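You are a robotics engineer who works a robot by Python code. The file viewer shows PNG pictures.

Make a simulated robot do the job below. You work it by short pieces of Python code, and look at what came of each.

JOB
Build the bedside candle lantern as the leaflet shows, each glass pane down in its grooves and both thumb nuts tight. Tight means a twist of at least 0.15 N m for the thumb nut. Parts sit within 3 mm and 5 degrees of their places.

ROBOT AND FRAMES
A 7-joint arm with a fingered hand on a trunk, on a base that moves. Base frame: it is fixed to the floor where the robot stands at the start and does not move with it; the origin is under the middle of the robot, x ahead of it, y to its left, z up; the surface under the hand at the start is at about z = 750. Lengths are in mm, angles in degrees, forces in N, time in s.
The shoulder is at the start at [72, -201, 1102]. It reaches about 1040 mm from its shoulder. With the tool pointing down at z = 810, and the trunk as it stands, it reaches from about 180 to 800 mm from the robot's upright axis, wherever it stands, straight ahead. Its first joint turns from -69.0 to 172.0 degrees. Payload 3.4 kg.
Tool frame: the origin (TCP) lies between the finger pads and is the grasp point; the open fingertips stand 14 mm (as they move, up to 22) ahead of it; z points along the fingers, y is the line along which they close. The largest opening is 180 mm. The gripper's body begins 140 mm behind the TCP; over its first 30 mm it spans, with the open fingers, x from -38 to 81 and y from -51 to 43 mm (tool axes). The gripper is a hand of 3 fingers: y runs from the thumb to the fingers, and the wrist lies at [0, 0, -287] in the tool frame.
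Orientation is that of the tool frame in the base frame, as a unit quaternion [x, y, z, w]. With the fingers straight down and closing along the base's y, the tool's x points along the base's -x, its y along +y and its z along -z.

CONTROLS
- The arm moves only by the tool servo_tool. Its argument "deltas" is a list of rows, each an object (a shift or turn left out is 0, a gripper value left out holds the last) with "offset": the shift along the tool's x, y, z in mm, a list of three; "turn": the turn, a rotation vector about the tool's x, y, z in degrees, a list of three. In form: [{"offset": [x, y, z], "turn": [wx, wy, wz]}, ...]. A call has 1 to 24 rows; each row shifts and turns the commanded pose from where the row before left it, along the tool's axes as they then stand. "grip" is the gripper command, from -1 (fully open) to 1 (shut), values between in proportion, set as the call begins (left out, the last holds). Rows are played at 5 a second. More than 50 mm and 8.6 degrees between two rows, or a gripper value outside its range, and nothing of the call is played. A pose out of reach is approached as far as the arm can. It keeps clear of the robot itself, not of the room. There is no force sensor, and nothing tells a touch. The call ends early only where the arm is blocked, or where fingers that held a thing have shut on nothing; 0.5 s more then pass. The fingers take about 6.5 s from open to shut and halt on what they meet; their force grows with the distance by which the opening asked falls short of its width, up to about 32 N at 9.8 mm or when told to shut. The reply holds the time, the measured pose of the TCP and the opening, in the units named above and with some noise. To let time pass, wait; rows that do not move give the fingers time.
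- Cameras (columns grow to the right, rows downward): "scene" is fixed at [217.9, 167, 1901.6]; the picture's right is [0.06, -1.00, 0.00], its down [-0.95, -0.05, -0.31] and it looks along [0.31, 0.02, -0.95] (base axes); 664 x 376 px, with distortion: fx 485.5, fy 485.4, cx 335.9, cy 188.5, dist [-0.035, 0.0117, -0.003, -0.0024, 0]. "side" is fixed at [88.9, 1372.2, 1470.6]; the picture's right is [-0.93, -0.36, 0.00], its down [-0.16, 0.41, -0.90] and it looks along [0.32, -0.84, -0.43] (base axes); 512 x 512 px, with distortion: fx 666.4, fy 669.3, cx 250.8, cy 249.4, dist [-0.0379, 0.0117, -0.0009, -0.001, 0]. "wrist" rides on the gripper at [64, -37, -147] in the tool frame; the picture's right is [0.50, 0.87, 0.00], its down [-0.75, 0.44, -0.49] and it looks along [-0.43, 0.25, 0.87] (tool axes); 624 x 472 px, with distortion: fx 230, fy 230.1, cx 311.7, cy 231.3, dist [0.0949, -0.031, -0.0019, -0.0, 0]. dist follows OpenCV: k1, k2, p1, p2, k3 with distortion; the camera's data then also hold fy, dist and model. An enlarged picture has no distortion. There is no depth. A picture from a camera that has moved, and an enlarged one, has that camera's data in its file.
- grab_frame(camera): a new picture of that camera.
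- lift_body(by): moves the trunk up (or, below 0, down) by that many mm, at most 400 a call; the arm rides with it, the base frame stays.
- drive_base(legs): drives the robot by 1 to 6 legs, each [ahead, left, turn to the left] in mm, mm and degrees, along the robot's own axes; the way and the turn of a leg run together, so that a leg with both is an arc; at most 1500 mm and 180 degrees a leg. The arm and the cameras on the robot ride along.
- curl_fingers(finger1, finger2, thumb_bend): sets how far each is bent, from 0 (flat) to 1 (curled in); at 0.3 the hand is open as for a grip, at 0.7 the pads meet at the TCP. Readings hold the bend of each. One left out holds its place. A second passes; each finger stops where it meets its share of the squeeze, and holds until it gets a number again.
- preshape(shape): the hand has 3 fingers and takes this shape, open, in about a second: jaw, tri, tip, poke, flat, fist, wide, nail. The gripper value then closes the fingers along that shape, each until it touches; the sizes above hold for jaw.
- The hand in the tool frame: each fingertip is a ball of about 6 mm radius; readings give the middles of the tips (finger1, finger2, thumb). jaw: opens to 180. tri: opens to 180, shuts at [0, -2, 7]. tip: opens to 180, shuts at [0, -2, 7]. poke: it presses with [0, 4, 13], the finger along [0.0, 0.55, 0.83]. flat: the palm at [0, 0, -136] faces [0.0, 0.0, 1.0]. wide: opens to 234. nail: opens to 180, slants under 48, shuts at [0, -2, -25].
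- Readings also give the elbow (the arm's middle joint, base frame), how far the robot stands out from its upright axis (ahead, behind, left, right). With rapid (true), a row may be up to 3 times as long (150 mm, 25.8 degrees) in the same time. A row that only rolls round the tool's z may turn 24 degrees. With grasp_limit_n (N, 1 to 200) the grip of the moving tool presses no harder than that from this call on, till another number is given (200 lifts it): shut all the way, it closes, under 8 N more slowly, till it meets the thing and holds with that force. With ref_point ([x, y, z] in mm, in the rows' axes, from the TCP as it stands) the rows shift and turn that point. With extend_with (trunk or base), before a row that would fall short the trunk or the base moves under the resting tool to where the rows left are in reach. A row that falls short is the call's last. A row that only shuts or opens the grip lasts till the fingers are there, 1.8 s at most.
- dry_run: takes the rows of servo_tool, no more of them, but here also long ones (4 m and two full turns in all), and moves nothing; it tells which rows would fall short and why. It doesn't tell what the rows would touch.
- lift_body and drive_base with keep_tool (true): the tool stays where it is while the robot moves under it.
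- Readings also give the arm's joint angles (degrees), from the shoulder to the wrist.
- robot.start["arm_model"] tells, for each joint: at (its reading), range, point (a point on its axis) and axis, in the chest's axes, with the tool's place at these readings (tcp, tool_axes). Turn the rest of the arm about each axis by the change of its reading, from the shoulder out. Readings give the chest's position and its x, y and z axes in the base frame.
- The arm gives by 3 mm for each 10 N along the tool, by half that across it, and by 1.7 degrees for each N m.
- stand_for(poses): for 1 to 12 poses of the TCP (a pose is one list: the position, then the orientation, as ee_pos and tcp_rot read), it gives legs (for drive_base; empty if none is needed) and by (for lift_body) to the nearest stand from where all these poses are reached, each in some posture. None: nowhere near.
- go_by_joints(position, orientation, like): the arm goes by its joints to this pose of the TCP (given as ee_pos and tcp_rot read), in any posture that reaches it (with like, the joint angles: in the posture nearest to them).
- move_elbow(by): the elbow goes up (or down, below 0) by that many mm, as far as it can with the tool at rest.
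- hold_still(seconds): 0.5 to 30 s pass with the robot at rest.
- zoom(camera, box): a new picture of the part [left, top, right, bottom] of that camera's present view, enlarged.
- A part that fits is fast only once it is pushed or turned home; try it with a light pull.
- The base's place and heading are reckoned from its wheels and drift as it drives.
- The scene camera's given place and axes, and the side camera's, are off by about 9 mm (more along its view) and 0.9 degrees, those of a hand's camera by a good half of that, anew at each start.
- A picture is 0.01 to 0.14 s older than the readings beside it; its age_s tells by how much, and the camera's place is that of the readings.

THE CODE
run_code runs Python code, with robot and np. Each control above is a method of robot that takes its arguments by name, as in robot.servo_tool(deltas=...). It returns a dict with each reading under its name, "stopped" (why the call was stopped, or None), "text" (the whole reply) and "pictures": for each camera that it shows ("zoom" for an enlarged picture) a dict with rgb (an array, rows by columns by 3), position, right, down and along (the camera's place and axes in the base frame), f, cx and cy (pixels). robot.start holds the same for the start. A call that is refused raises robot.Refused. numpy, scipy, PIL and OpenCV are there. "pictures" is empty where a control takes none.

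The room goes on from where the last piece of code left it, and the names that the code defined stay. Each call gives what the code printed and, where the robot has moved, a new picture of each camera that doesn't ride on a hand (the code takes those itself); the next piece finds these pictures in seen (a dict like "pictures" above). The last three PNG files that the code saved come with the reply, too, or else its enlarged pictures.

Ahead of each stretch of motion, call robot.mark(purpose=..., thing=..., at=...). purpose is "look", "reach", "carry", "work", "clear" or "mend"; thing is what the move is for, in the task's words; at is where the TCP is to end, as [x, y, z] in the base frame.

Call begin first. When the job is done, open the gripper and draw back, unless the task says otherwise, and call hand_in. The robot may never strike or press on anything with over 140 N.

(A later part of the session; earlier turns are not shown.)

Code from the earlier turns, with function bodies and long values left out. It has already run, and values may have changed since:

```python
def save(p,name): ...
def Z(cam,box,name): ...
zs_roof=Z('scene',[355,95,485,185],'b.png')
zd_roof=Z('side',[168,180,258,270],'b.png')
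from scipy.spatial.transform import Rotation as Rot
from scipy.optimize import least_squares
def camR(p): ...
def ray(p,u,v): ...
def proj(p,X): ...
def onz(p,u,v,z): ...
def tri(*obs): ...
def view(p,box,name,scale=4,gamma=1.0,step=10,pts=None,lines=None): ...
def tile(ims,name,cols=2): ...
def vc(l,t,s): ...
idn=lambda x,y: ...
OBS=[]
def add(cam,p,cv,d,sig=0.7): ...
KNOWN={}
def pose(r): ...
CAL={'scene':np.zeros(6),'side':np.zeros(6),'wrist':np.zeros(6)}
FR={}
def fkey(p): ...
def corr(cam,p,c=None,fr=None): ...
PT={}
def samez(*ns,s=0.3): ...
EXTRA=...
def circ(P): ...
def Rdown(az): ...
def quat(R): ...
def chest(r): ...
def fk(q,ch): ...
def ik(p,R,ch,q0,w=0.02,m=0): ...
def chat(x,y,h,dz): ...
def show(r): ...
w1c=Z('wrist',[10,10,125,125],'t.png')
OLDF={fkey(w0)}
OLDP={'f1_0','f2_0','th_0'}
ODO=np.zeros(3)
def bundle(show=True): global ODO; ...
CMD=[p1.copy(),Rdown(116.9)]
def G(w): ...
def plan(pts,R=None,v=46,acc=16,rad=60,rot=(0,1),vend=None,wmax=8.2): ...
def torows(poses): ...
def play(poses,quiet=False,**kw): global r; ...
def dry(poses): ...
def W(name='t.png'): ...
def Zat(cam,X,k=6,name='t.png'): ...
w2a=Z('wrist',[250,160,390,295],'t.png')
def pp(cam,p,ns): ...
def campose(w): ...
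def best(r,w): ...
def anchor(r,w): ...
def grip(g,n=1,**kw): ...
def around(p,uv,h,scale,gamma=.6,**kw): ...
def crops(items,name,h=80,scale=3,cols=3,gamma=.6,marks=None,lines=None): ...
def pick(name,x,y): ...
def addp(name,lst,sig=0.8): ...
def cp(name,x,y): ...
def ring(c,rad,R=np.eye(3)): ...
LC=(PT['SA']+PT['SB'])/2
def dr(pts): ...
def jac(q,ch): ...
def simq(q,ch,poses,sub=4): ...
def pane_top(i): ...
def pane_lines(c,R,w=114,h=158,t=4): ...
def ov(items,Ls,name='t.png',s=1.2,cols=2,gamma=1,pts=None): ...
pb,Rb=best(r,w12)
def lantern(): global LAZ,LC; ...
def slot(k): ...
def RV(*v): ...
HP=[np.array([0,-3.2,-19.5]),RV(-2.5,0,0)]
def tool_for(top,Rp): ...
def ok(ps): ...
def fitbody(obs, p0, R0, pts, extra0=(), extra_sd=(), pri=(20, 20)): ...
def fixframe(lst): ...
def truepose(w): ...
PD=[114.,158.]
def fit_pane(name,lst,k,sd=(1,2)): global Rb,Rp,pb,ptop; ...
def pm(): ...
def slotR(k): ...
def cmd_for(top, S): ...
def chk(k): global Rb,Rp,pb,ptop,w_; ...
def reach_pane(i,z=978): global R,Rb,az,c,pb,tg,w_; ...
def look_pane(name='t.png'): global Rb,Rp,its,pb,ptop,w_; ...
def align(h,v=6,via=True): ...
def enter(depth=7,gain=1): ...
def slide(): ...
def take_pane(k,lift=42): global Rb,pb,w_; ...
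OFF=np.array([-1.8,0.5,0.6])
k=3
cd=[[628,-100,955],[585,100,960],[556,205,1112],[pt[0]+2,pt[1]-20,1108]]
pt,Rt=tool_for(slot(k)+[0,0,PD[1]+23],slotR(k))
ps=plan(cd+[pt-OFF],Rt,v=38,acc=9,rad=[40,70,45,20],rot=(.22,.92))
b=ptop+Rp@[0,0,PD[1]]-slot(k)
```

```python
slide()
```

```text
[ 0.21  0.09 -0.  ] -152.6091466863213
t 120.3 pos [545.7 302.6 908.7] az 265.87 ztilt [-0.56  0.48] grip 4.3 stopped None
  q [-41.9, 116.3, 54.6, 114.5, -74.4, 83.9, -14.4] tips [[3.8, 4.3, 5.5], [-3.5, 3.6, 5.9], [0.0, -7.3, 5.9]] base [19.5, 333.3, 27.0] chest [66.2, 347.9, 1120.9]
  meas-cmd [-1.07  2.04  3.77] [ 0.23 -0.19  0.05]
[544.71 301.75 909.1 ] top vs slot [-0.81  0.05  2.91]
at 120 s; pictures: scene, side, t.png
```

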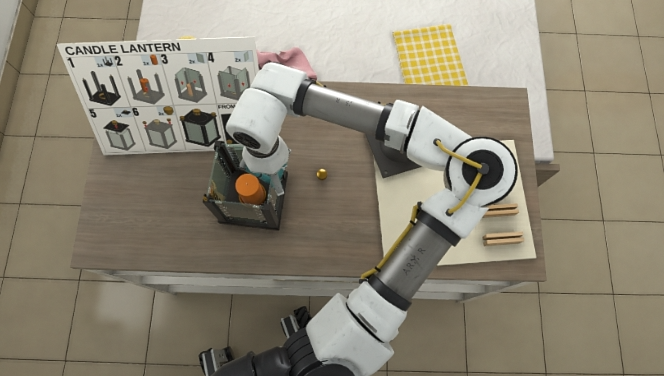

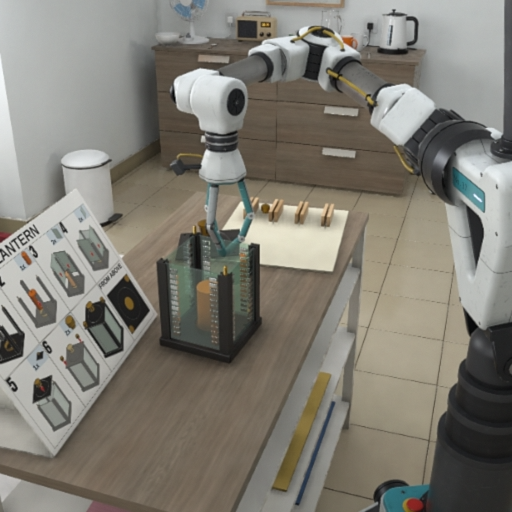

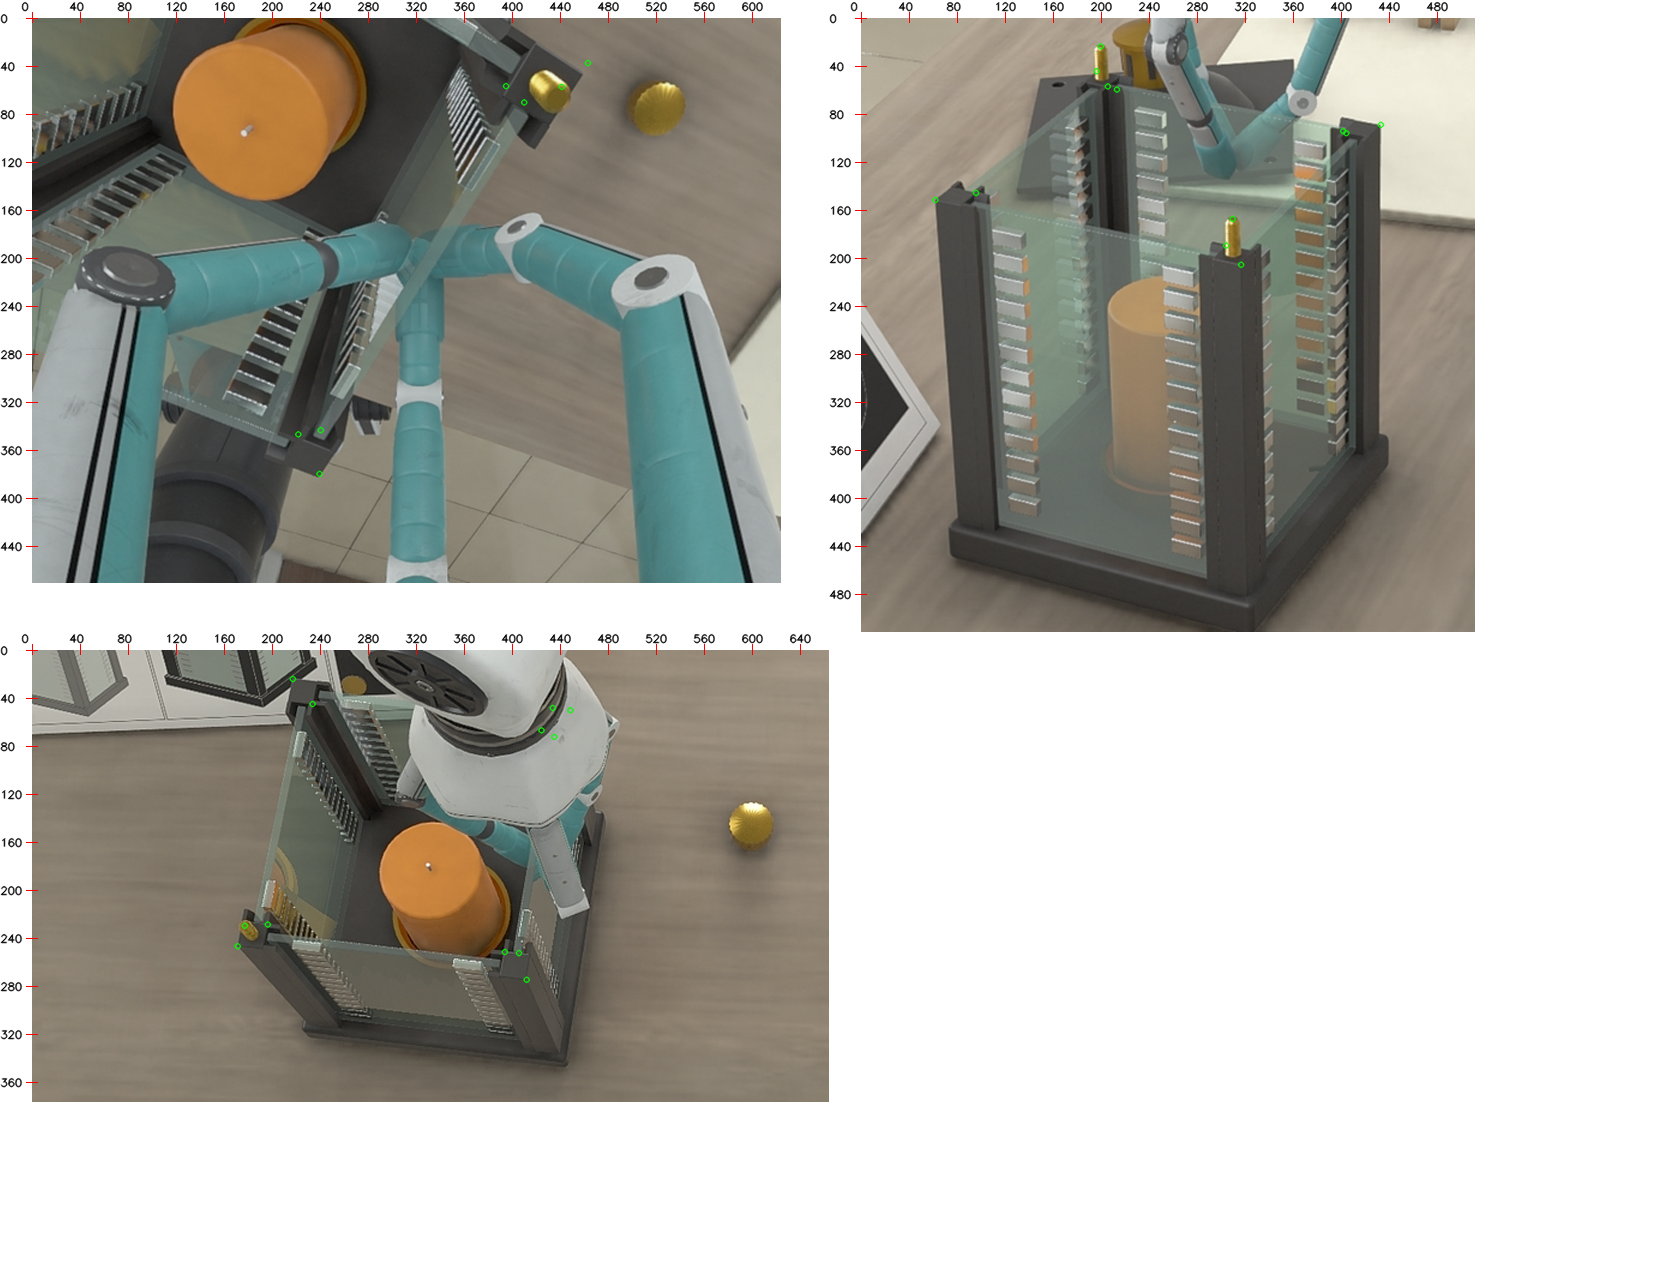

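```python
robot.mark(purpose='clear',thing='glass pane',at=(pb+[0,0,70]).tolist())
r=grip(G(24)); w_=W(); n1a=Zat('wrist',[618,205,770],6)
RC=np.mean([PT[n] for n in('R1','R2','R3','R4','H1','H2')],0); ex=PT['R1']-PT['R3']+PT['H1']-PT['H2']; ex/=np.linalg.norm(ex)
ez=np.cross(PT['R1']-PT['R3'],PT['R2']-PT['R4']); ez/=np.linalg.norm(ez); ey=np.cross(ez,ex); ey/=np.linalg.norm(ey); RR=np.c_[np.cross(ey,ez),ey,ez]
print(RC,ez,np.degrees(np.arccos(ez[2])),[RR.T@(PT[n]-RC) for n in('R1','R2','R3','R4','H1','H2')])
Lk=[ring(RC+ez*h_,r_,RR) for h_,r_ in ((30,17.5),(52,21),(0,56))]
ims=[]
for c_,p,bx,s in (('side',zd_roof,[140,200,300,340],4),('scene',zs_roof,[180,100,340,240],4),('wrist',w1c,[0,0,240,210],2.6),('wrist',w2a,[250,300,410,440],4)):
    ims.append(view(p,bx,None,s,.7,20,lines=[proj(corr(c_,p),L) for L in Lk]))
tile(ims,'t.png')
```

```text
t 121.6 pos [546.5 303.6 907.3] az 265.87 ztilt [-0.56  0.48] grip 24.6 stopped None
  q [-42.1, 116.3, 54.5, 114.5, -74.5, 83.8, -14.4] tips [[15.9, 9.1, 6.7], [-15.8, 9.1, 7.0], [-0.1, -19.2, 7.2]] base [19.4, 333.3, 27.0] chest [66.3, 347.9, 1120.9]
  meas-cmd [-0.27  3.04  2.37] [ 0.23 -0.19  0.05]
[713.31   8.03 760.66] [0.08 0.01 1.  ] 4.558226687676279 [array([108.6 ,  -0.17,  -0.08]), array([ -0.4 , 108.67,  -0.12]), array([-108.63,   -0.03,   -0.08]), array([   0.3 , -108.52,   -0.12]), array([91.31,  0.09,  0.2 ]), array([-91.18,  -0.05,   0.22])]
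at 122 s; pictures: scene, side, t.png
```

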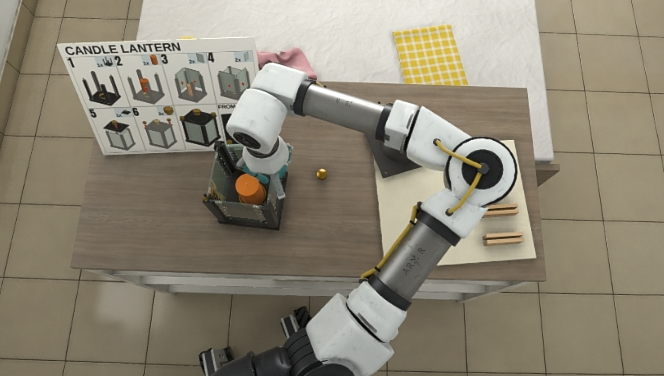

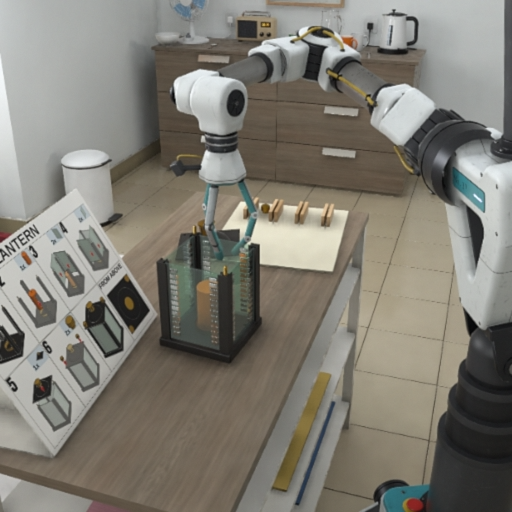

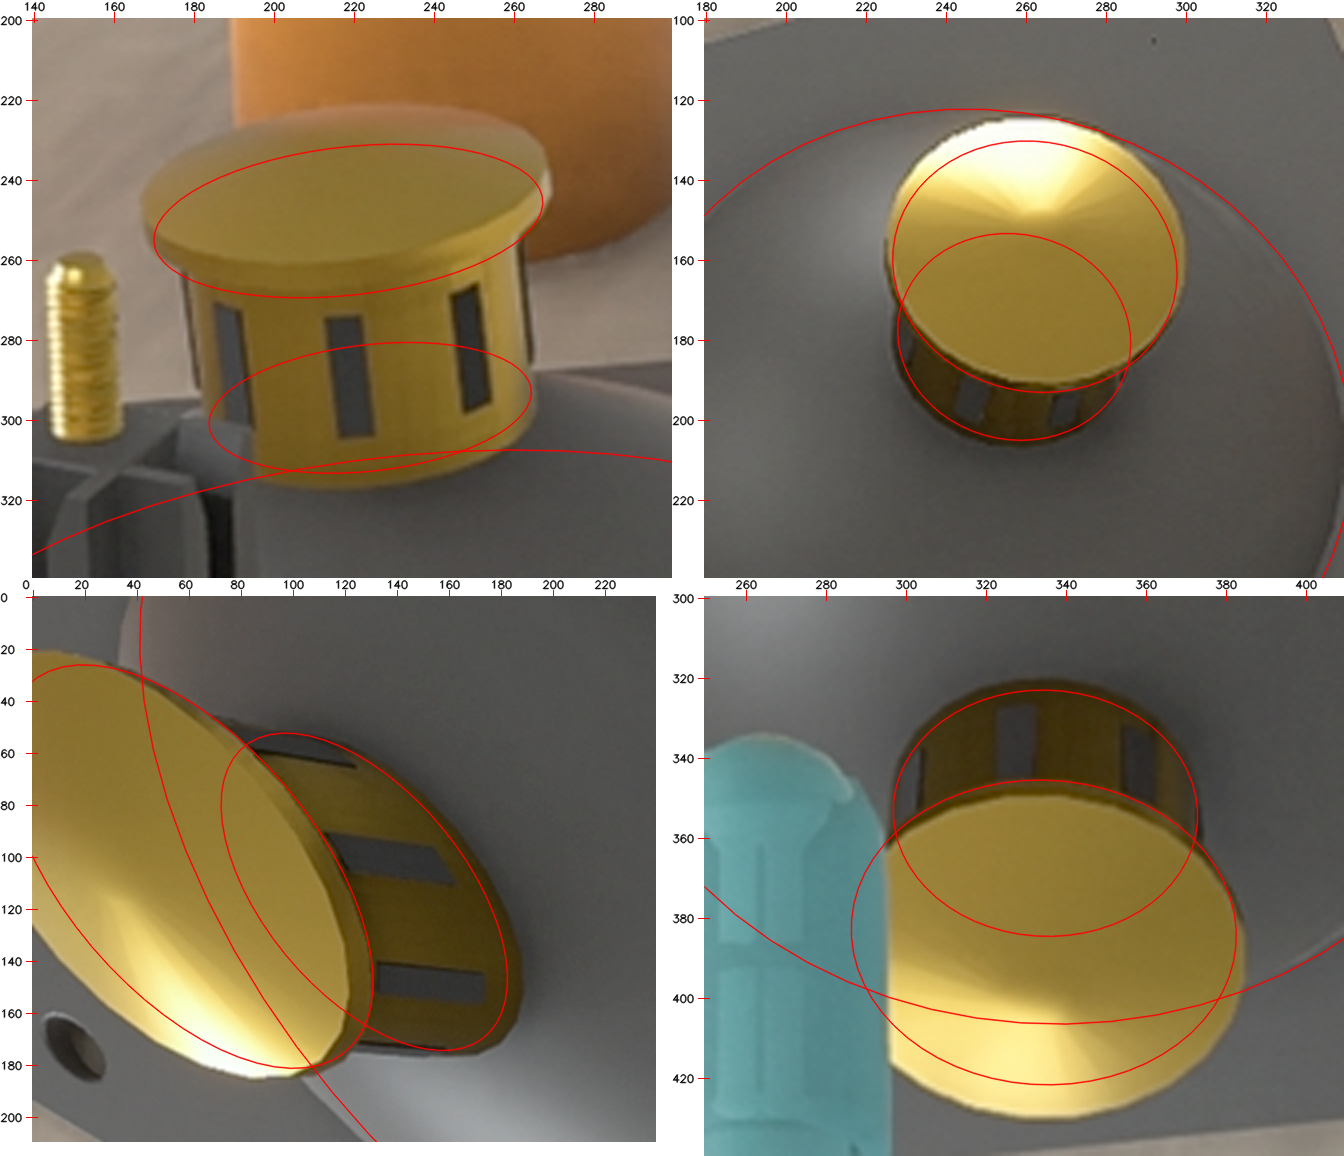

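```python
def tilt_to(R,z):
    v=np.cross(R[:,2],z); return Rot.from_rotvec(v/max(np.linalg.norm(v),1e-9)*np.arcsin(np.linalg.norm(v))).as_matrix()@R
Rg=tilt_to(Rdown(256),-ez); tg=RC+46*ez; OFF=np.array([-1.5,1.0,1.0]); t=tg-OFF
robot.mark(purpose='reach',thing='roof',at=tg.tolist())
ps=plan([[CMD[0][0],CMD[0][1],985],t+ez*105,t],Rg,rad=[35,60],rot=(.15,.8),acc=9,vend=4); print(len(ps))
assert len(ps)<=24 and ok(ps)
r=play(ps,grip=G(62)); w_=W(); pb,Rb=best(r,w_); print('err',Rg.T@(pb-tg))
def roof_lines(C,R): return [ring(C+R[:,2]*h_,r_,R) for h_,r_ in ((29,18),(56,22))]+[ring(C+R[:,0]*s*91.2,4,R) for s in (-1,1)]+[np.array([C+R@v for v in ([108.6,0,0],[0,108.6,0],[-108.6,0,0],[0,-108.6,0],[108.6,0,0])])]
ov([('wrist',Zat('wrist',RC,1.8)),('side',Zat('side',tg,6))],roof_lines(RC,RR),gamma=.7)
```

```text
16
t 125.2 pos [718.7   9.8 808.8] az 256.26 ztilt [-4.32 -0.4 ] grip 61.7 stopped None
  q [-43.3, 97.5, 45.1, 75.3, -83.0, 87.7, -58.8] tips [[32.2, 18.9, 6.6], [-31.5, 19.0, 6.8], [0.2, -37.3, 7.3]] base [19.4, 333.3, 26.9] chest [69.8, 347.7, 1113.8]
  meas-cmd [0.26 2.33 3.28] [ 0.16 -0.2   0.2 ]
err [ 0.53 -1.15 -2.54]
at 125 s; pictures: scene, side, t.png
```

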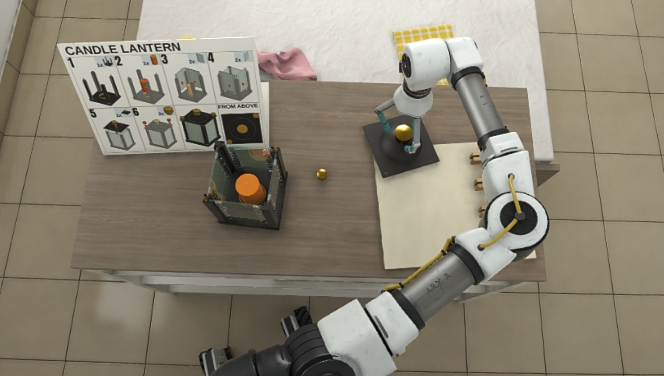

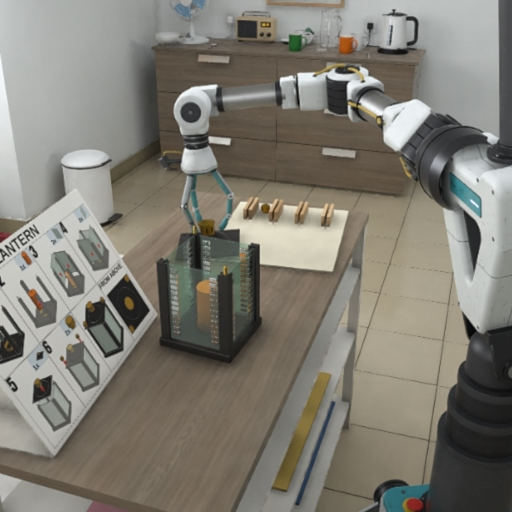

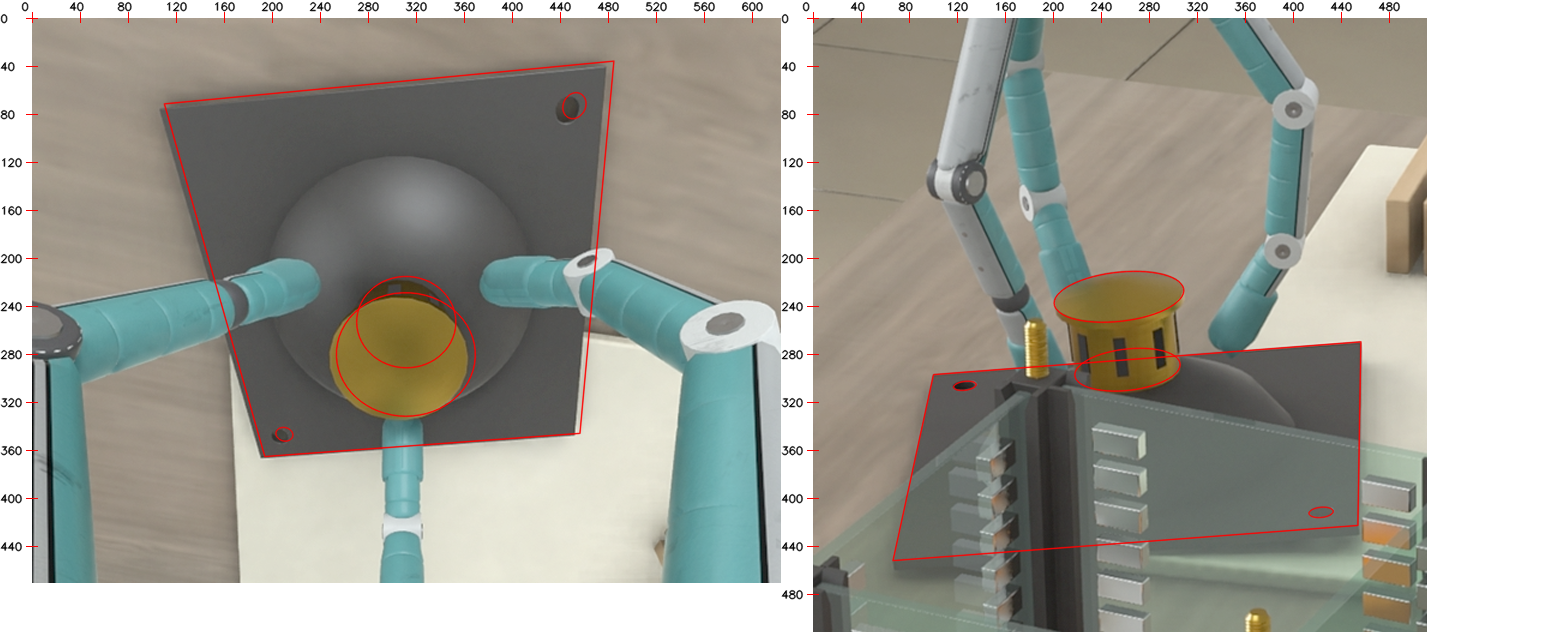

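```python
its=[('wrist',Zat('wrist',PT[n]),PT[n]) for n in ('R1','R2','R3','R4','H1','H2')]
crops(its,'t.png',h=70,scale=3,gamma=.6,marks=[PT[n] for n in ('R1','R2','R3','R4','H1','H2')])
a,A=pose(r); print(A.T@(w_['position']-a)); r20=r; w20=w_
```

```text
[  63.09  -36.59 -147.54]
at 125 s; pictures: t.png
```

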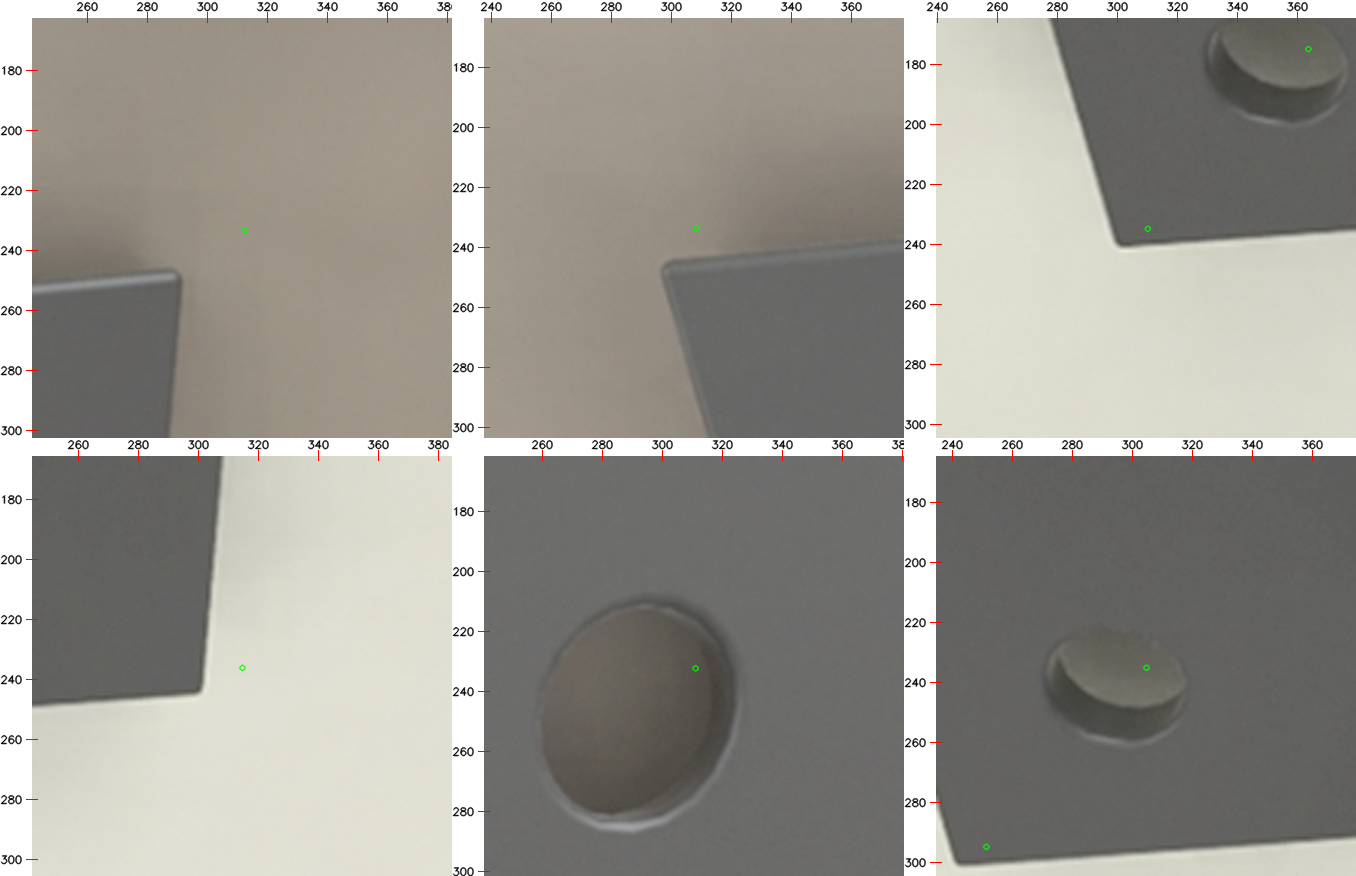

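```python
addp('t.png',[('R1',183,271),('R2',660,271),('R3',1117,248),('R4',202,692),('H1',637,716),('H2',1116,685)],1.0)
bundle.__code__=bundle.__code__  # same solver, wider pose noise below
def bundle(show=True):
    global ODO
    names=sorted({o[0] for o in OBS}); frs=sorted({fkey(o[2]) for o in OBS if o[1]=='wrist'})
    X0=[KNOWN[n][0] if n in KNOWN else PT[n] if n in PT else tri(*[(corr(o[1],o[2]),o[3],o[4]) for o in OBS if o[0]==n])[0] for n in names]
    x0=np.r_[CAL['scene'],CAL['side'],CAL['wrist'],np.zeros(6*len(frs)),np.ravel(X0),ODO]
    ci=np.array([['scene','side','wrist'].index(o[1]) for o in OBS]); ni=np.array([names.index(o[0]) for o in OBS])
    fi=np.array([frs.index(fkey(o[2])) if o[1]=='wrist' else len(frs) for o in OBS]); old=np.array([o[1]=='wrist' and fkey(o[2]) in OLDF for o in OBS])
    Rs=np.array([camR(o[2]) for o in OBS]); Ps=np.array([o[2]['position'] for o in OBS],float)
    D=np.array([camR(o[2]).T@ray(o[2],o[3],o[4])[1] for o in OBS]); xy=D[:,:2]/D[:,2:]; w=np.array([o[2]['f']/o[5] for o in OBS])
    def un(x): return x[:18].reshape(3,6),x[18:18+6*len(frs)].reshape(-1,6),x[18+6*len(frs):-3].reshape(-1,3)
    def res(x):
        C,F,X=un(x); c=C[ci]+np.vstack([F,np.zeros(6)])[fi]; od=x[-3:]
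        Xo=Rot.from_euler('z',od[2],degrees=True).apply(X-[20,335,0])+[20+od[0],335+od[1],0]
        l=np.einsum('nji,nj->ni',Rs,np.where(old[:,None],Xo[ni],X[ni])-Ps)-c[:,:3]; l=Rot.from_rotvec(np.radians(c[:,3:])).inv().apply(l)
        r=[((l[:,:2]/l[:,2:]-xy)*w[:,None]).ravel(),(C[:2]/[6,6,9,.6,.6,.6]).ravel(),C[2]/[3,3,5,.3,.3,.3],(F/[.55,.55,.55,.08,.08,.08]).ravel(),od/[5,5,.6]]
        P=dict(zip(names,X))
        for i,n in enumerate(names):
            if n in KNOWN: r.append(((Xo[i] if n in OLDP else X[i])-KNOWN[n][0])/KNOWN[n][1])
        for e in EXTRA: r.append(np.atleast_1d(e(P)))
        return np.concatenate(r)
    s=least_squares(res,x0,loss='soft_l1',f_scale=2); C,F,X=un(s.x); ODO=s.x[-3:]
    for k,c in zip(('scene','side','wrist'),C): CAL[k]=c
    FR.clear(); FR.update(dict(zip(frs,F))); PT.update(dict(zip(names,X)))
    rr=res(s.x)[:2*len(OBS)].reshape(-1,2); sd=np.sqrt(np.diag(np.linalg.inv(s.jac.T@s.jac)))
    print('CAL',CAL,'\nsd',un(sd)[0],'\nrms',np.sqrt((rr**2).mean()),'odo',ODO,'\nframes',np.c_[np.array(frs)[:,:3].round(),F])
    for o,e in zip(OBS,rr):
        if np.abs(e).max()>2.5: print('  out',o[0],o[1],e)
    if show:
        for n,x,d in zip(names,X,un(sd)[2]):
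            if show is True or n in show: print(n,x,d)
bundle(['SA','SB','H1','H2']); lantern()
RC=np.mean([PT[n] for n in('R1','R2','R3','R4','H1','H2')],0); tg=RC+46*ez
a,A=truepose(w_); print('err cam',Rg.T@(a-tg),'ee',Rg.T@(pose(r)[0]-tg))
```

```text
CAL {'scene': array([-0.85, -2.88, -5.44, -0.45,  1.01, -0.06]), 'side': array([-3.28, -1.38,  2.33, -0.16,  0.5 ,  0.35]), 'wrist': array([ 3.05,  1.59, -4.15,  0.17,  0.55,  0.37])} 
sd [[1.67 1.44 1.15 0.08 0.09 0.06]
 [1.36 1.2  1.92 0.05 0.05 0.06]
 [0.48 0.55 0.62 0.06 0.06 0.06]] 
rms 0.5257510185153864 odo [1.2  1.14 0.45] 
frames [[ 331.   -208.   1241.     -0.3     0.23   -0.37    0.06    0.01    0.02]
 [ 409.    296.   1242.      0.03   -0.78    0.54    0.09    0.01    0.05]
 [ 517.   -299.   1097.     -0.32    0.2     0.39   -0.02   -0.01    0.01]
 [ 579.    304.   1108.     -0.16    0.33    0.09   -0.05   -0.02   -0.  ]
 [ 781.   -209.    970.     -0.29   -0.29   -0.05   -0.05    0.02    0.  ]
 [ 784.   -208.   1087.      0.58    0.73   -0.2    -0.05   -0.     -0.07]
 [ 800.     31.    950.      0.69   -0.39   -0.42    0.04    0.03   -0.  ]]
H1 [795.29 -29.1  755.1 ] [0.5  0.47 0.83]
H2 [629.37  45.13 767.37] [0.45 0.43 0.76]
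SA [607.98 300.63 946.27] [0.44 0.38 0.71]
SB [487.28 437.21 946.45] [0.48 0.48 0.69]
[547.58 368.95 930.22] -3.5410123656448604 1.0012508092618952
err cam [ 1.82 -0.57 -2.47] ee [ 2.23 -1.91 -2.12]
at 125 s; pictures: none, as the robot has not moved
```

```python
t_=CMD[0]-Rg@np.array([1.7,-.8,-2.0])
r=play([(t_,CMD[1])]*8,grip=1,grasp_limit_n=22); w_=W(); pb,Rb=best(r,w_); print('err',Rg.T@(pb-tg))
HR=[Rb.T@(RC-pb),Rb.T@RR]
ov([('wrist',Zat('wrist',RC,1.8)),('side',Zat('side',tg,6))],roof_lines(RC,RR),gamma=.7)
```

```text
t 127.1 pos [717.1   8.8 805.9] az 256.49 ztilt [-4.22 -0.54] grip 32.8 stopped None
  q [-43.2, 97.1, 44.9, 75.9, -83.4, 87.5, -58.5] tips [[19.0, 11.4, 7.0], [-17.4, 10.9, 6.9], [-0.8, -19.3, 6.7]] base [19.4, 333.3, 27.0] chest [69.8, 347.8, 1113.8]
  meas-cmd [0.65 1.72 2.23] [ 0.04 -0.3   0.43]
err [0.31 0.32 0.22]
at 127 s; pictures: scene, side, t.png
```

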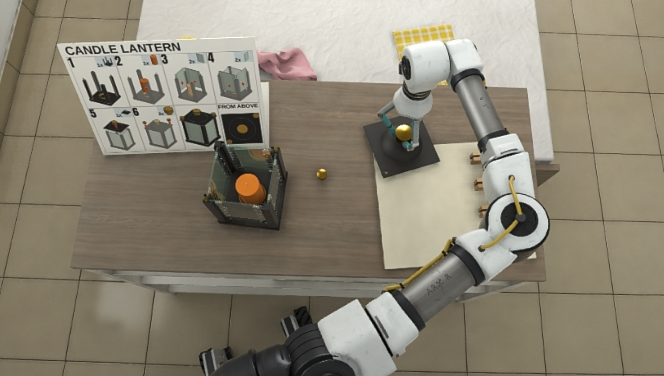

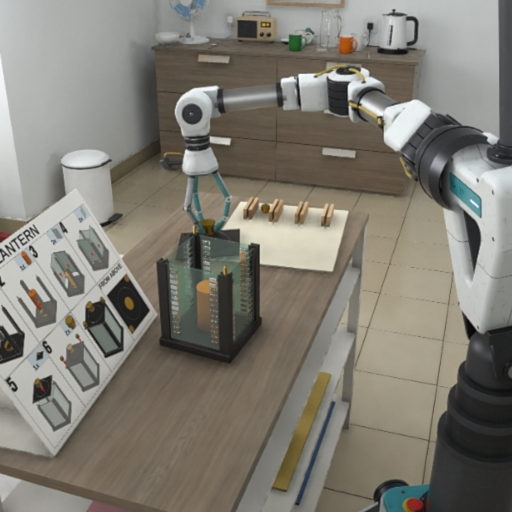

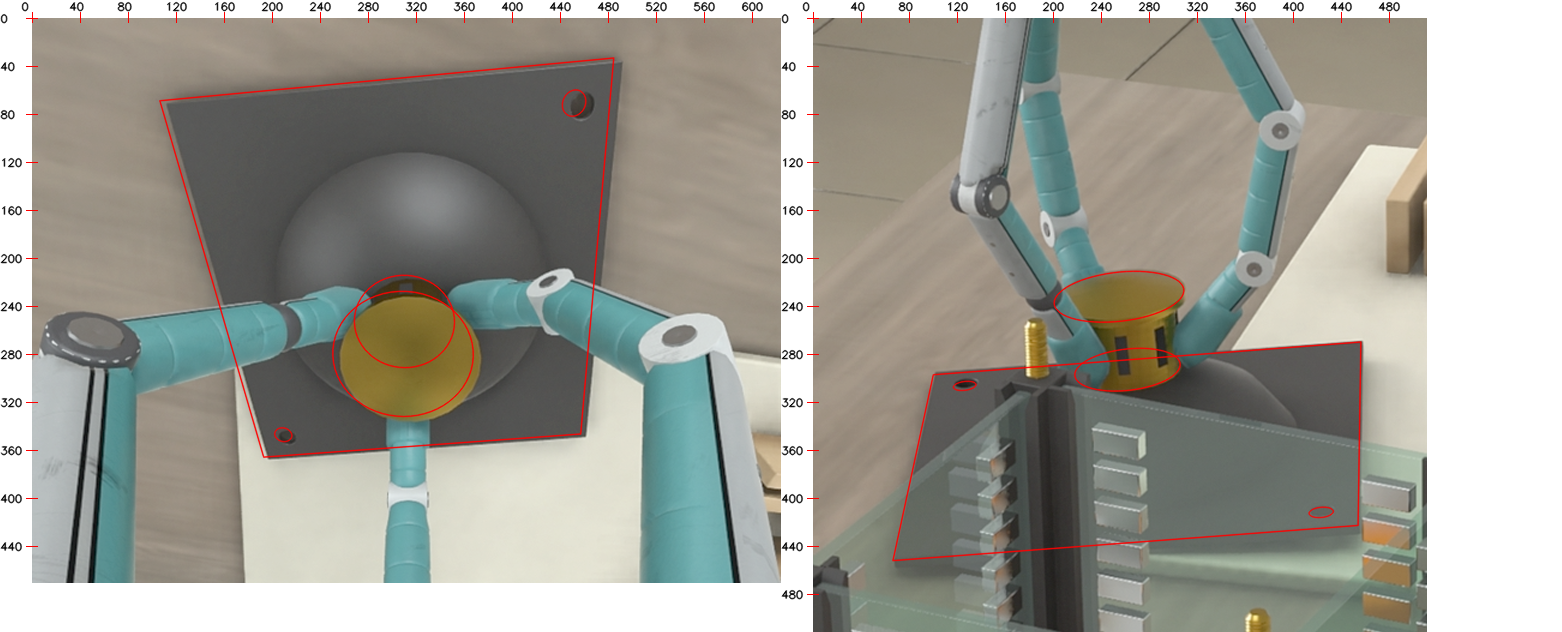

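```python
def roof_target(h):
    d=PT['SA']-PT['SB']; d[2]=0; d/=np.linalg.norm(d); C=(PT['SA']+PT['SB'])/2; C[2]=LC[2]+3+h; return C,np.c_[d,np.cross([0,0,1],d),[0,0,1]]
C,S=roof_target(30); Rt=S@HR[1].T; pt=C-Rt@HR[0]; print(pt)
robot.mark(purpose='carry',thing='roof',at=(pt-[0,0,30]).tolist())
ps=plan([CMD[0]+[0,0,60],[660,120,1026],[pt[0]+8,pt[1]-18,1026],pt-OFF],Rt,v=34,acc=7,rad=[40,70,20],rot=(.08,.85)); print(len(ps))
assert len(ps)<=24 and ok(ps)
r=play(ps)
RK={'R1':[108.6,0,0],'R2':[0,108.6,0],'R3':[-108.6,0,0],'R4':[0,-108.6,0],'H1':[91.2,0,0],'H2':[-91.2,0,0]}
def look_roof():
    global w_,pb,Rb,ptop,Rp,its
    w_=W(); pb,Rb=best(r,w_); ptop,Rp=pb+Rb@HR[0],Rb@HR[1]; K=lambda n: ptop+Rp@RK[n]
    its=[]
    for cam,nss in (('wrist',(['R1','H1'],['R2'],['R3','H2'],['R4'])),('side',(['R1','H1'],['R2'],['R3','H2'],['R4'])),('scene',(['R1','H1'],['R2'],['R3','H2'],['R4']))):
        for ns in nss: X=[K(n) for n in ns]; its.append((cam,Zat(cam,X),X))
    crops(its,'t.png',h=80,scale=2.25,cols=4,gamma=.6,marks=[K(n) for n in RK]+[PT['SA'],PT['SB']])
look_roof()
```

```text
[ 547.68  368.48 1009.  ]
21
t 131.8 pos [ 548.6  370.5 1010.2] az 232.19 ztilt [0.15 0.07] grip 32.8 stopped None
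  q [-35.8, 128.9, 60.4, 104.9, -63.1, 90.3, 21.5] tips [[18.4, 11.1, 7.5], [-17.0, 11.2, 5.9], [-0.6, -20.9, 5.7]] base [19.4, 333.3, 27.0] chest [70.5, 350.5, 1113.6]
  meas-cmd [-0.58  3.02  2.2 ] [0.14 0.07 0.3 ]
at 132 s; pictures: scene, side, t.png
```

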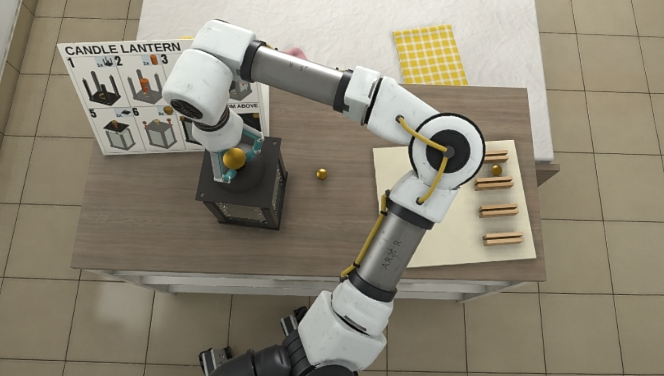

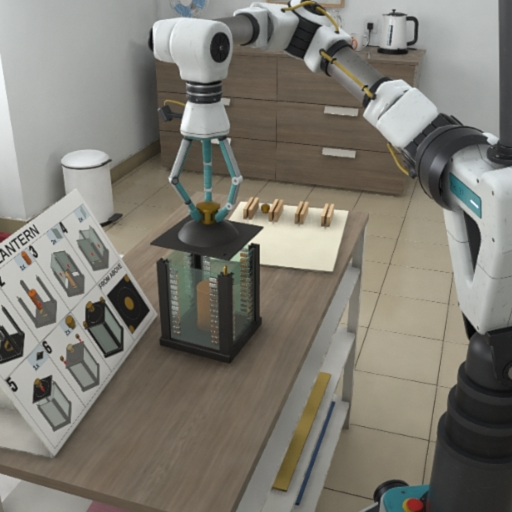

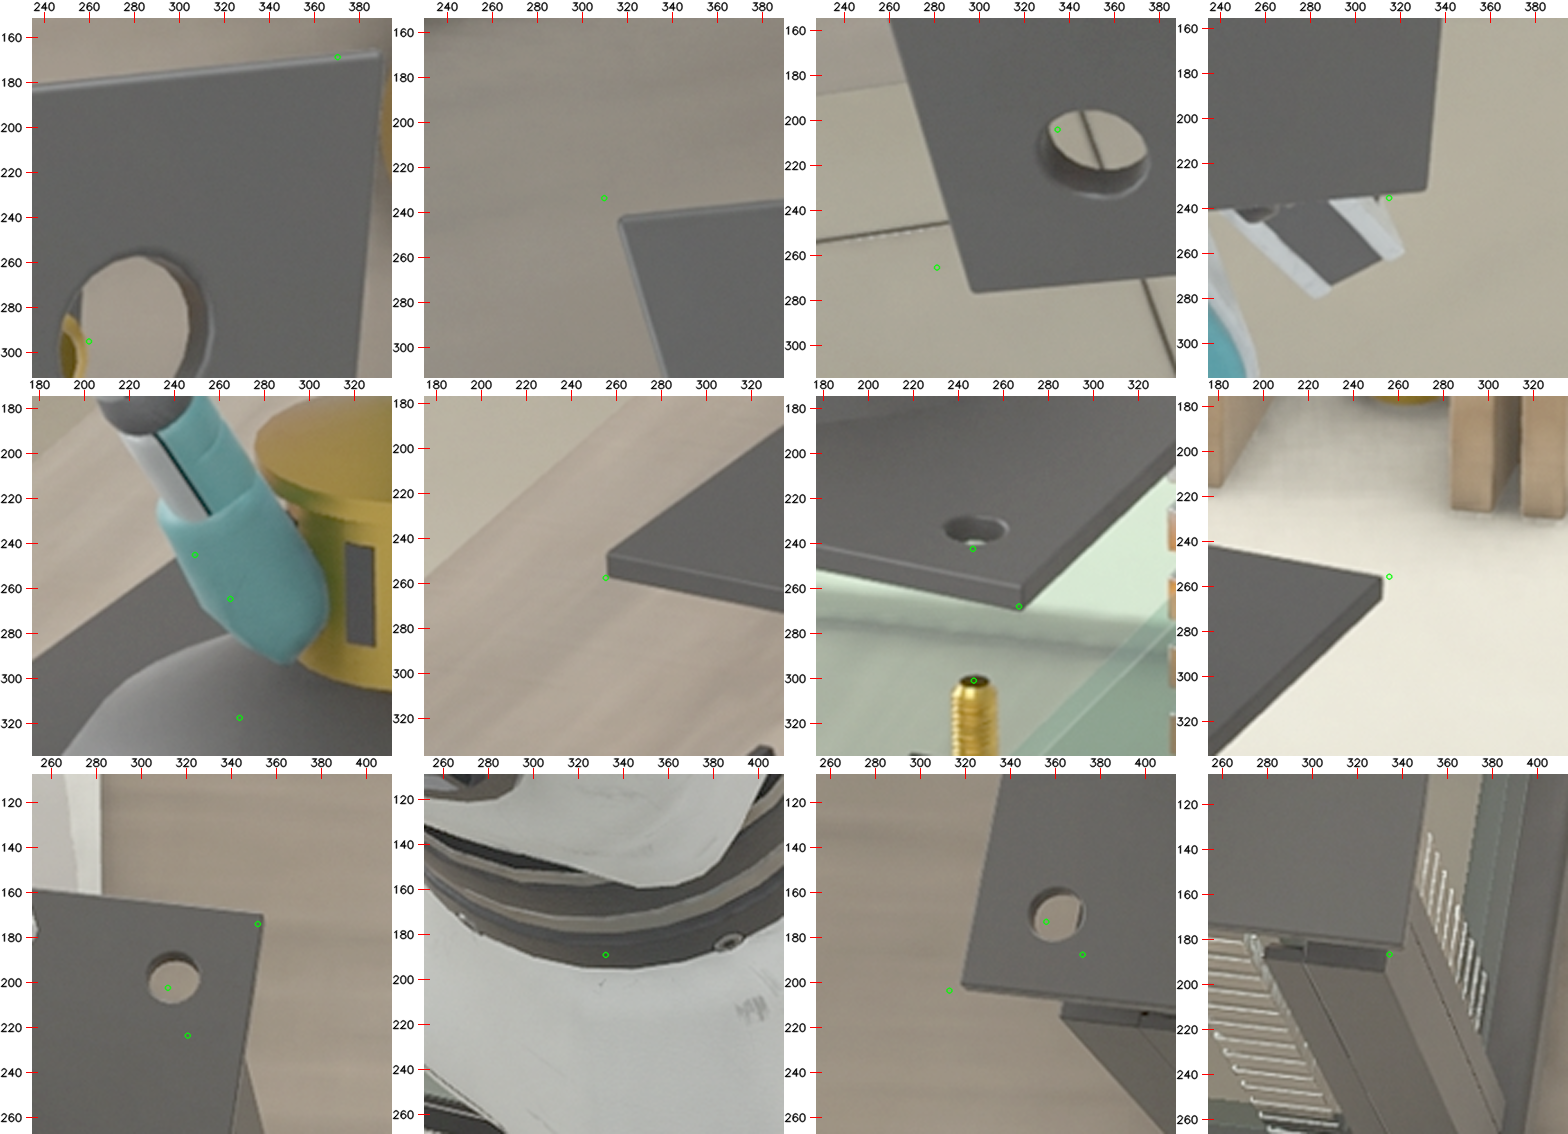

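```python
def fit_roof(wl,fl):
    global ptop,Rp,pb,Rb
    f=lambda k,e:np.array(RK[k],float)
    a,A,_=fitbody([(n,cp('t.png',x,y),1.0) for n,x,y in wl],ptop,Rp,f); q,Q=truepose(w_); HR[:]=[Q.T@(a-q),Q.T@A]
    ptop,Rp,_=fitbody([(n,cp('t.png',x,y),.7) for n,x,y in fl],a,A,f,pri=(1,.1))
    Rb=Rp@HR[1].T; pb=ptop-Rb@HR[0]; C,S=roof_target(0)
    print('wrist-fixed',a-ptop,'tcp',pb,'\ncentre',ptop-C,'rot',np.degrees(Rot.from_matrix(Rp@S.T).as_rotvec()),'\nH1-SA',ptop+Rp@RK['H1']-PT['SA'],'H2-SB',ptop+Rp@RK['H2']-PT['SB'])
fit_roof([('R1',383,49),('H1',136.5,336),('R2',618,217),('R3',972,294),('H2',1093,154),('R4',1427,191)],
 [('R2',607,552),('R3',1021,586),('H2',976,529.5),('R4',1383,576),('R1',264,914),('H1',173.5,977),('R3',961,985),('H2',1057,914),('R4',1402,944)])
```

```text
res [ 0.5  0.  -0.9  0.4 -0.1 -0.3 -0.1 -0.   0.1 -0.   0.6 -0.2] extra [] sd [0.06 0.08 0.13 0.13 0.13 0.04]
res [-1.9  0.1  0.4 -0.2 -0.9 -0.1  0.1 -0.4 -0.  -0.4  0.6  0.3 -0.8  0.1 -0.4  1.1  1.7  1.5] extra [] sd [0.1  0.11 0.14 0.07 0.07 0.05]
wrist-fixed [-1.58 -1.16  0.63] tcp [ 547.87  369.25 1011.68] 
centre [ 0.76 -0.53 33.36] rot [ 1.2  -0.57  0.68] 
H1-SA [ 1.62  0.15 19.48] H2-SB [-0.09 -1.21 20.95]
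at 132 s; pictures: none, as the robot has not moved
```

```python
pt,Rt=cmd_for(*roof_target(18.8)); d=pt-CMD[0]; print(d)
r=play(plan([pt+[0,0,7],pt],Rt,v=5,acc=2.5,rad=5,rot=(0,.55),vend=1.5)); look_roof()
```

```text
[ -0.3    1.48 -14.58]
t 133.0 pos [547.7 373.  996.7] az 231.57 ztilt [-0.45 -0.94] grip 32.4 stopped None
  q [-36.8, 129.8, 59.3, 105.1, -63.4, 89.3, 22.5] tips [[18.4, 11.1, 7.5], [-17.0, 11.2, 5.9], [-0.6, -20.9, 5.7]] base [19.4, 333.3, 27.0] chest [70.6, 350.5, 1113.6]
  meas-cmd [-1.18  4.04  3.29] [0.34 0.09 0.36]
at 133 s; pictures: scene, side, t.png
```

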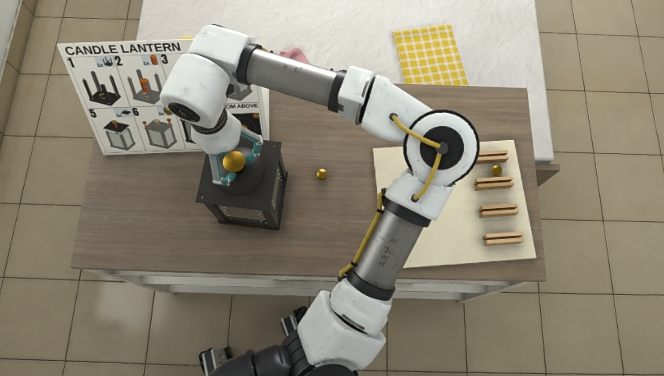

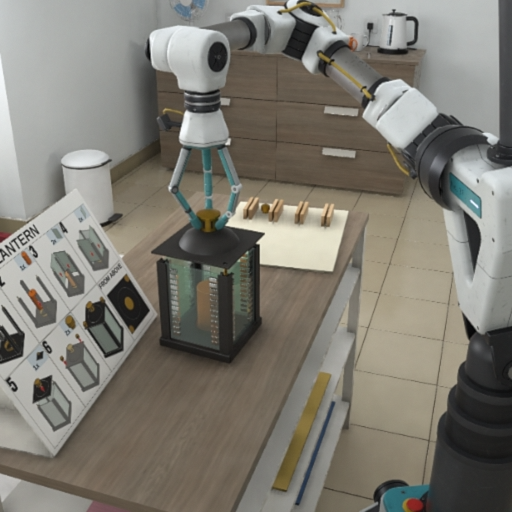

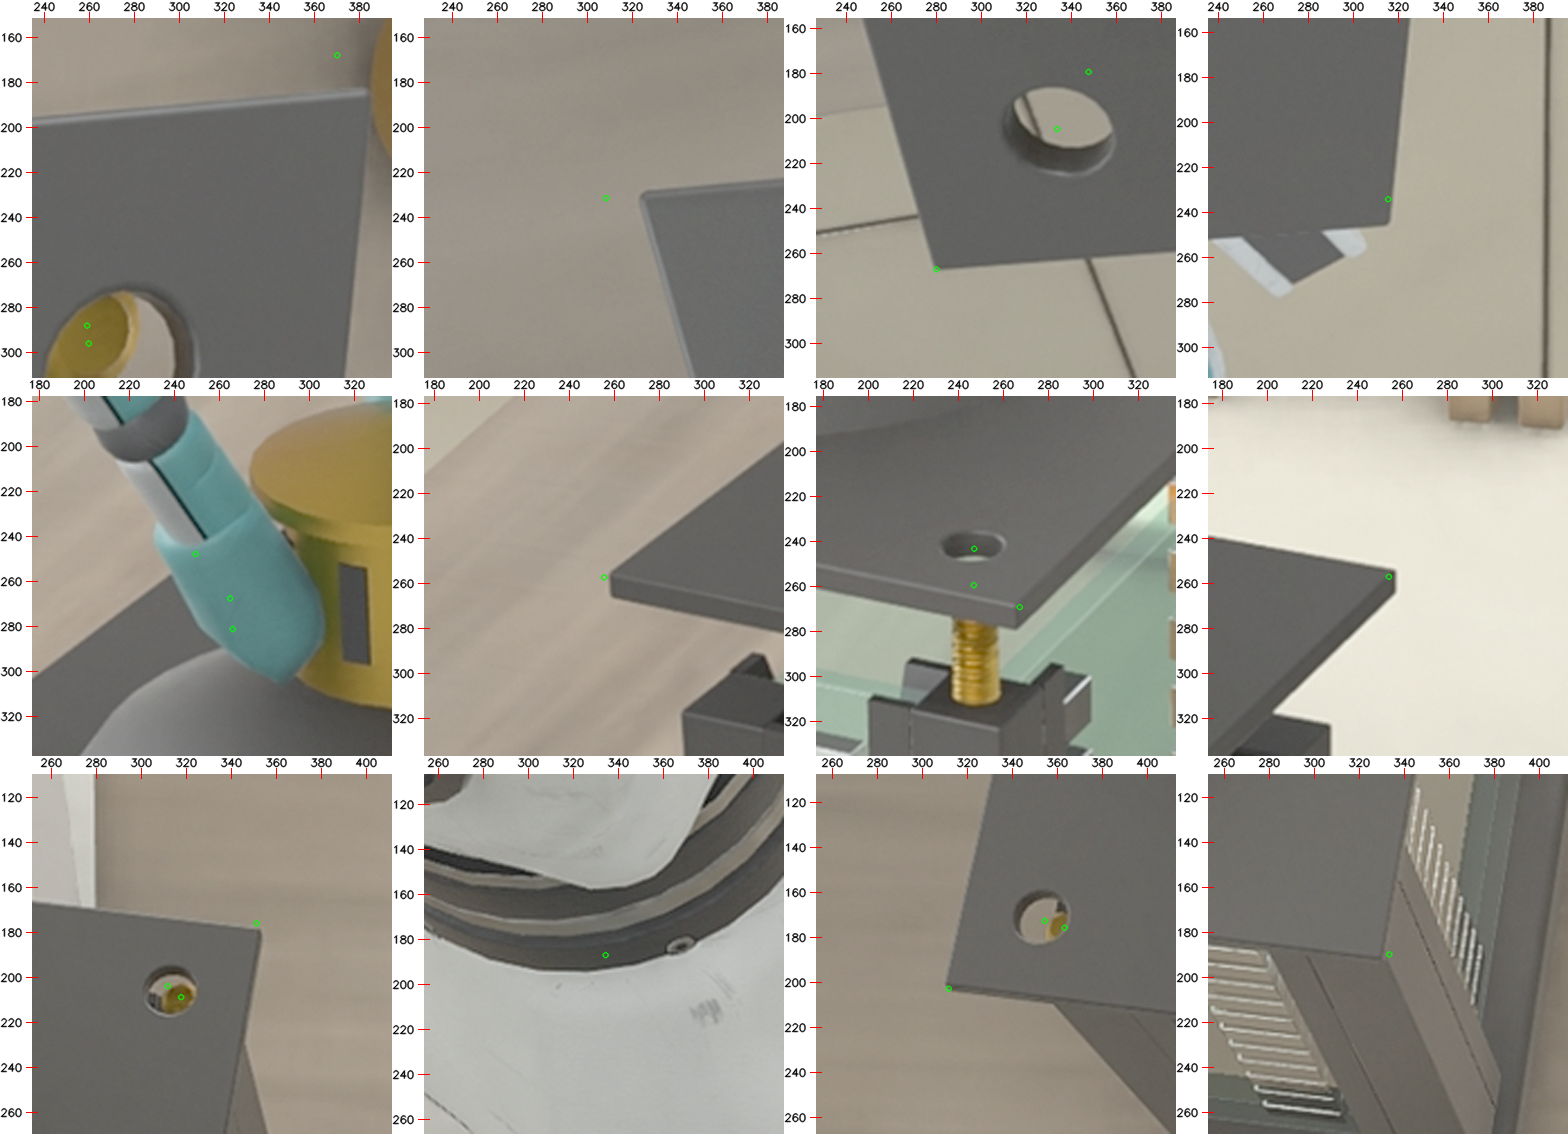

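```python
fit_roof([('R1',372,88),('R2',640,194),('R3',934,270),('H2',1058.5,131),('R4',1391,225)],
 [('R2',610,574),('R3',1016,606),('H2',973.5,546),('R4',1396,571),('R1',262,930),('H1',170,991),('R3',946,985),('H2',1042,917),('R4',1383,957)])
```

```text
res [-0.1  0.2 -0.2 -0.3  0.6 -0.1 -0.1  0.1 -0.   0.1] extra [] sd [0.07 0.09 0.14 0.14 0.13 0.04]
res [-1.9  0.1  0.1 -0.4 -1.   0.3  0.  -0.5 -0.3 -0.4  1.3  0.3 -0.4  0.5 -0.   1.1  0.5  1.7] extra [] sd [0.1  0.11 0.14 0.07 0.07 0.05]
wrist-fixed [-0.3  -0.47 -0.12] tcp [546.59 371.61 997.97] 
centre [-1.22  1.15 19.56] rot [-0.17  0.31 -0.51] 
H1-SA [-1.79  0.56  6.39] H2-SB [-0.65  1.74  6.45]
at 133 s; pictures: none, as the robot has not moved
```

```python
pt,Rt=cmd_for(*roof_target(19.56)); d=(pt-CMD[0])*.85; p=CMD[0].copy(); Rm=Rot.from_matrix([CMD[1],Rt]).mean().as_matrix(); print(d)
r=play([(p+.55*d,Rm),(p+d+[0,0,-.4],Rt)]+[(p+d+[0,0,-z],Rt) for z in (1.2,2.5,4,5.7,7.5)]); look_roof()
```

```text
[ 0.82 -1.09  0.  ]
t 134.7 pos [548.6 369.2 989.7] az 231.93 ztilt [ 0.06 -0.87] grip 32.4 stopped None
  q [-37.0, 129.3, 58.8, 105.9, -64.3, 88.4, 22.2] tips [[18.4, 11.1, 7.5], [-17.0, 11.2, 5.9], [-0.6, -20.9, 5.7]] base [19.4, 333.3, 27.0] chest [70.5, 350.4, 1113.6]
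  meas-cmd [-1.1   1.33  3.78] [ 0.24 -0.11  0.21]
at 135 s; pictures: scene, side, t.png
```

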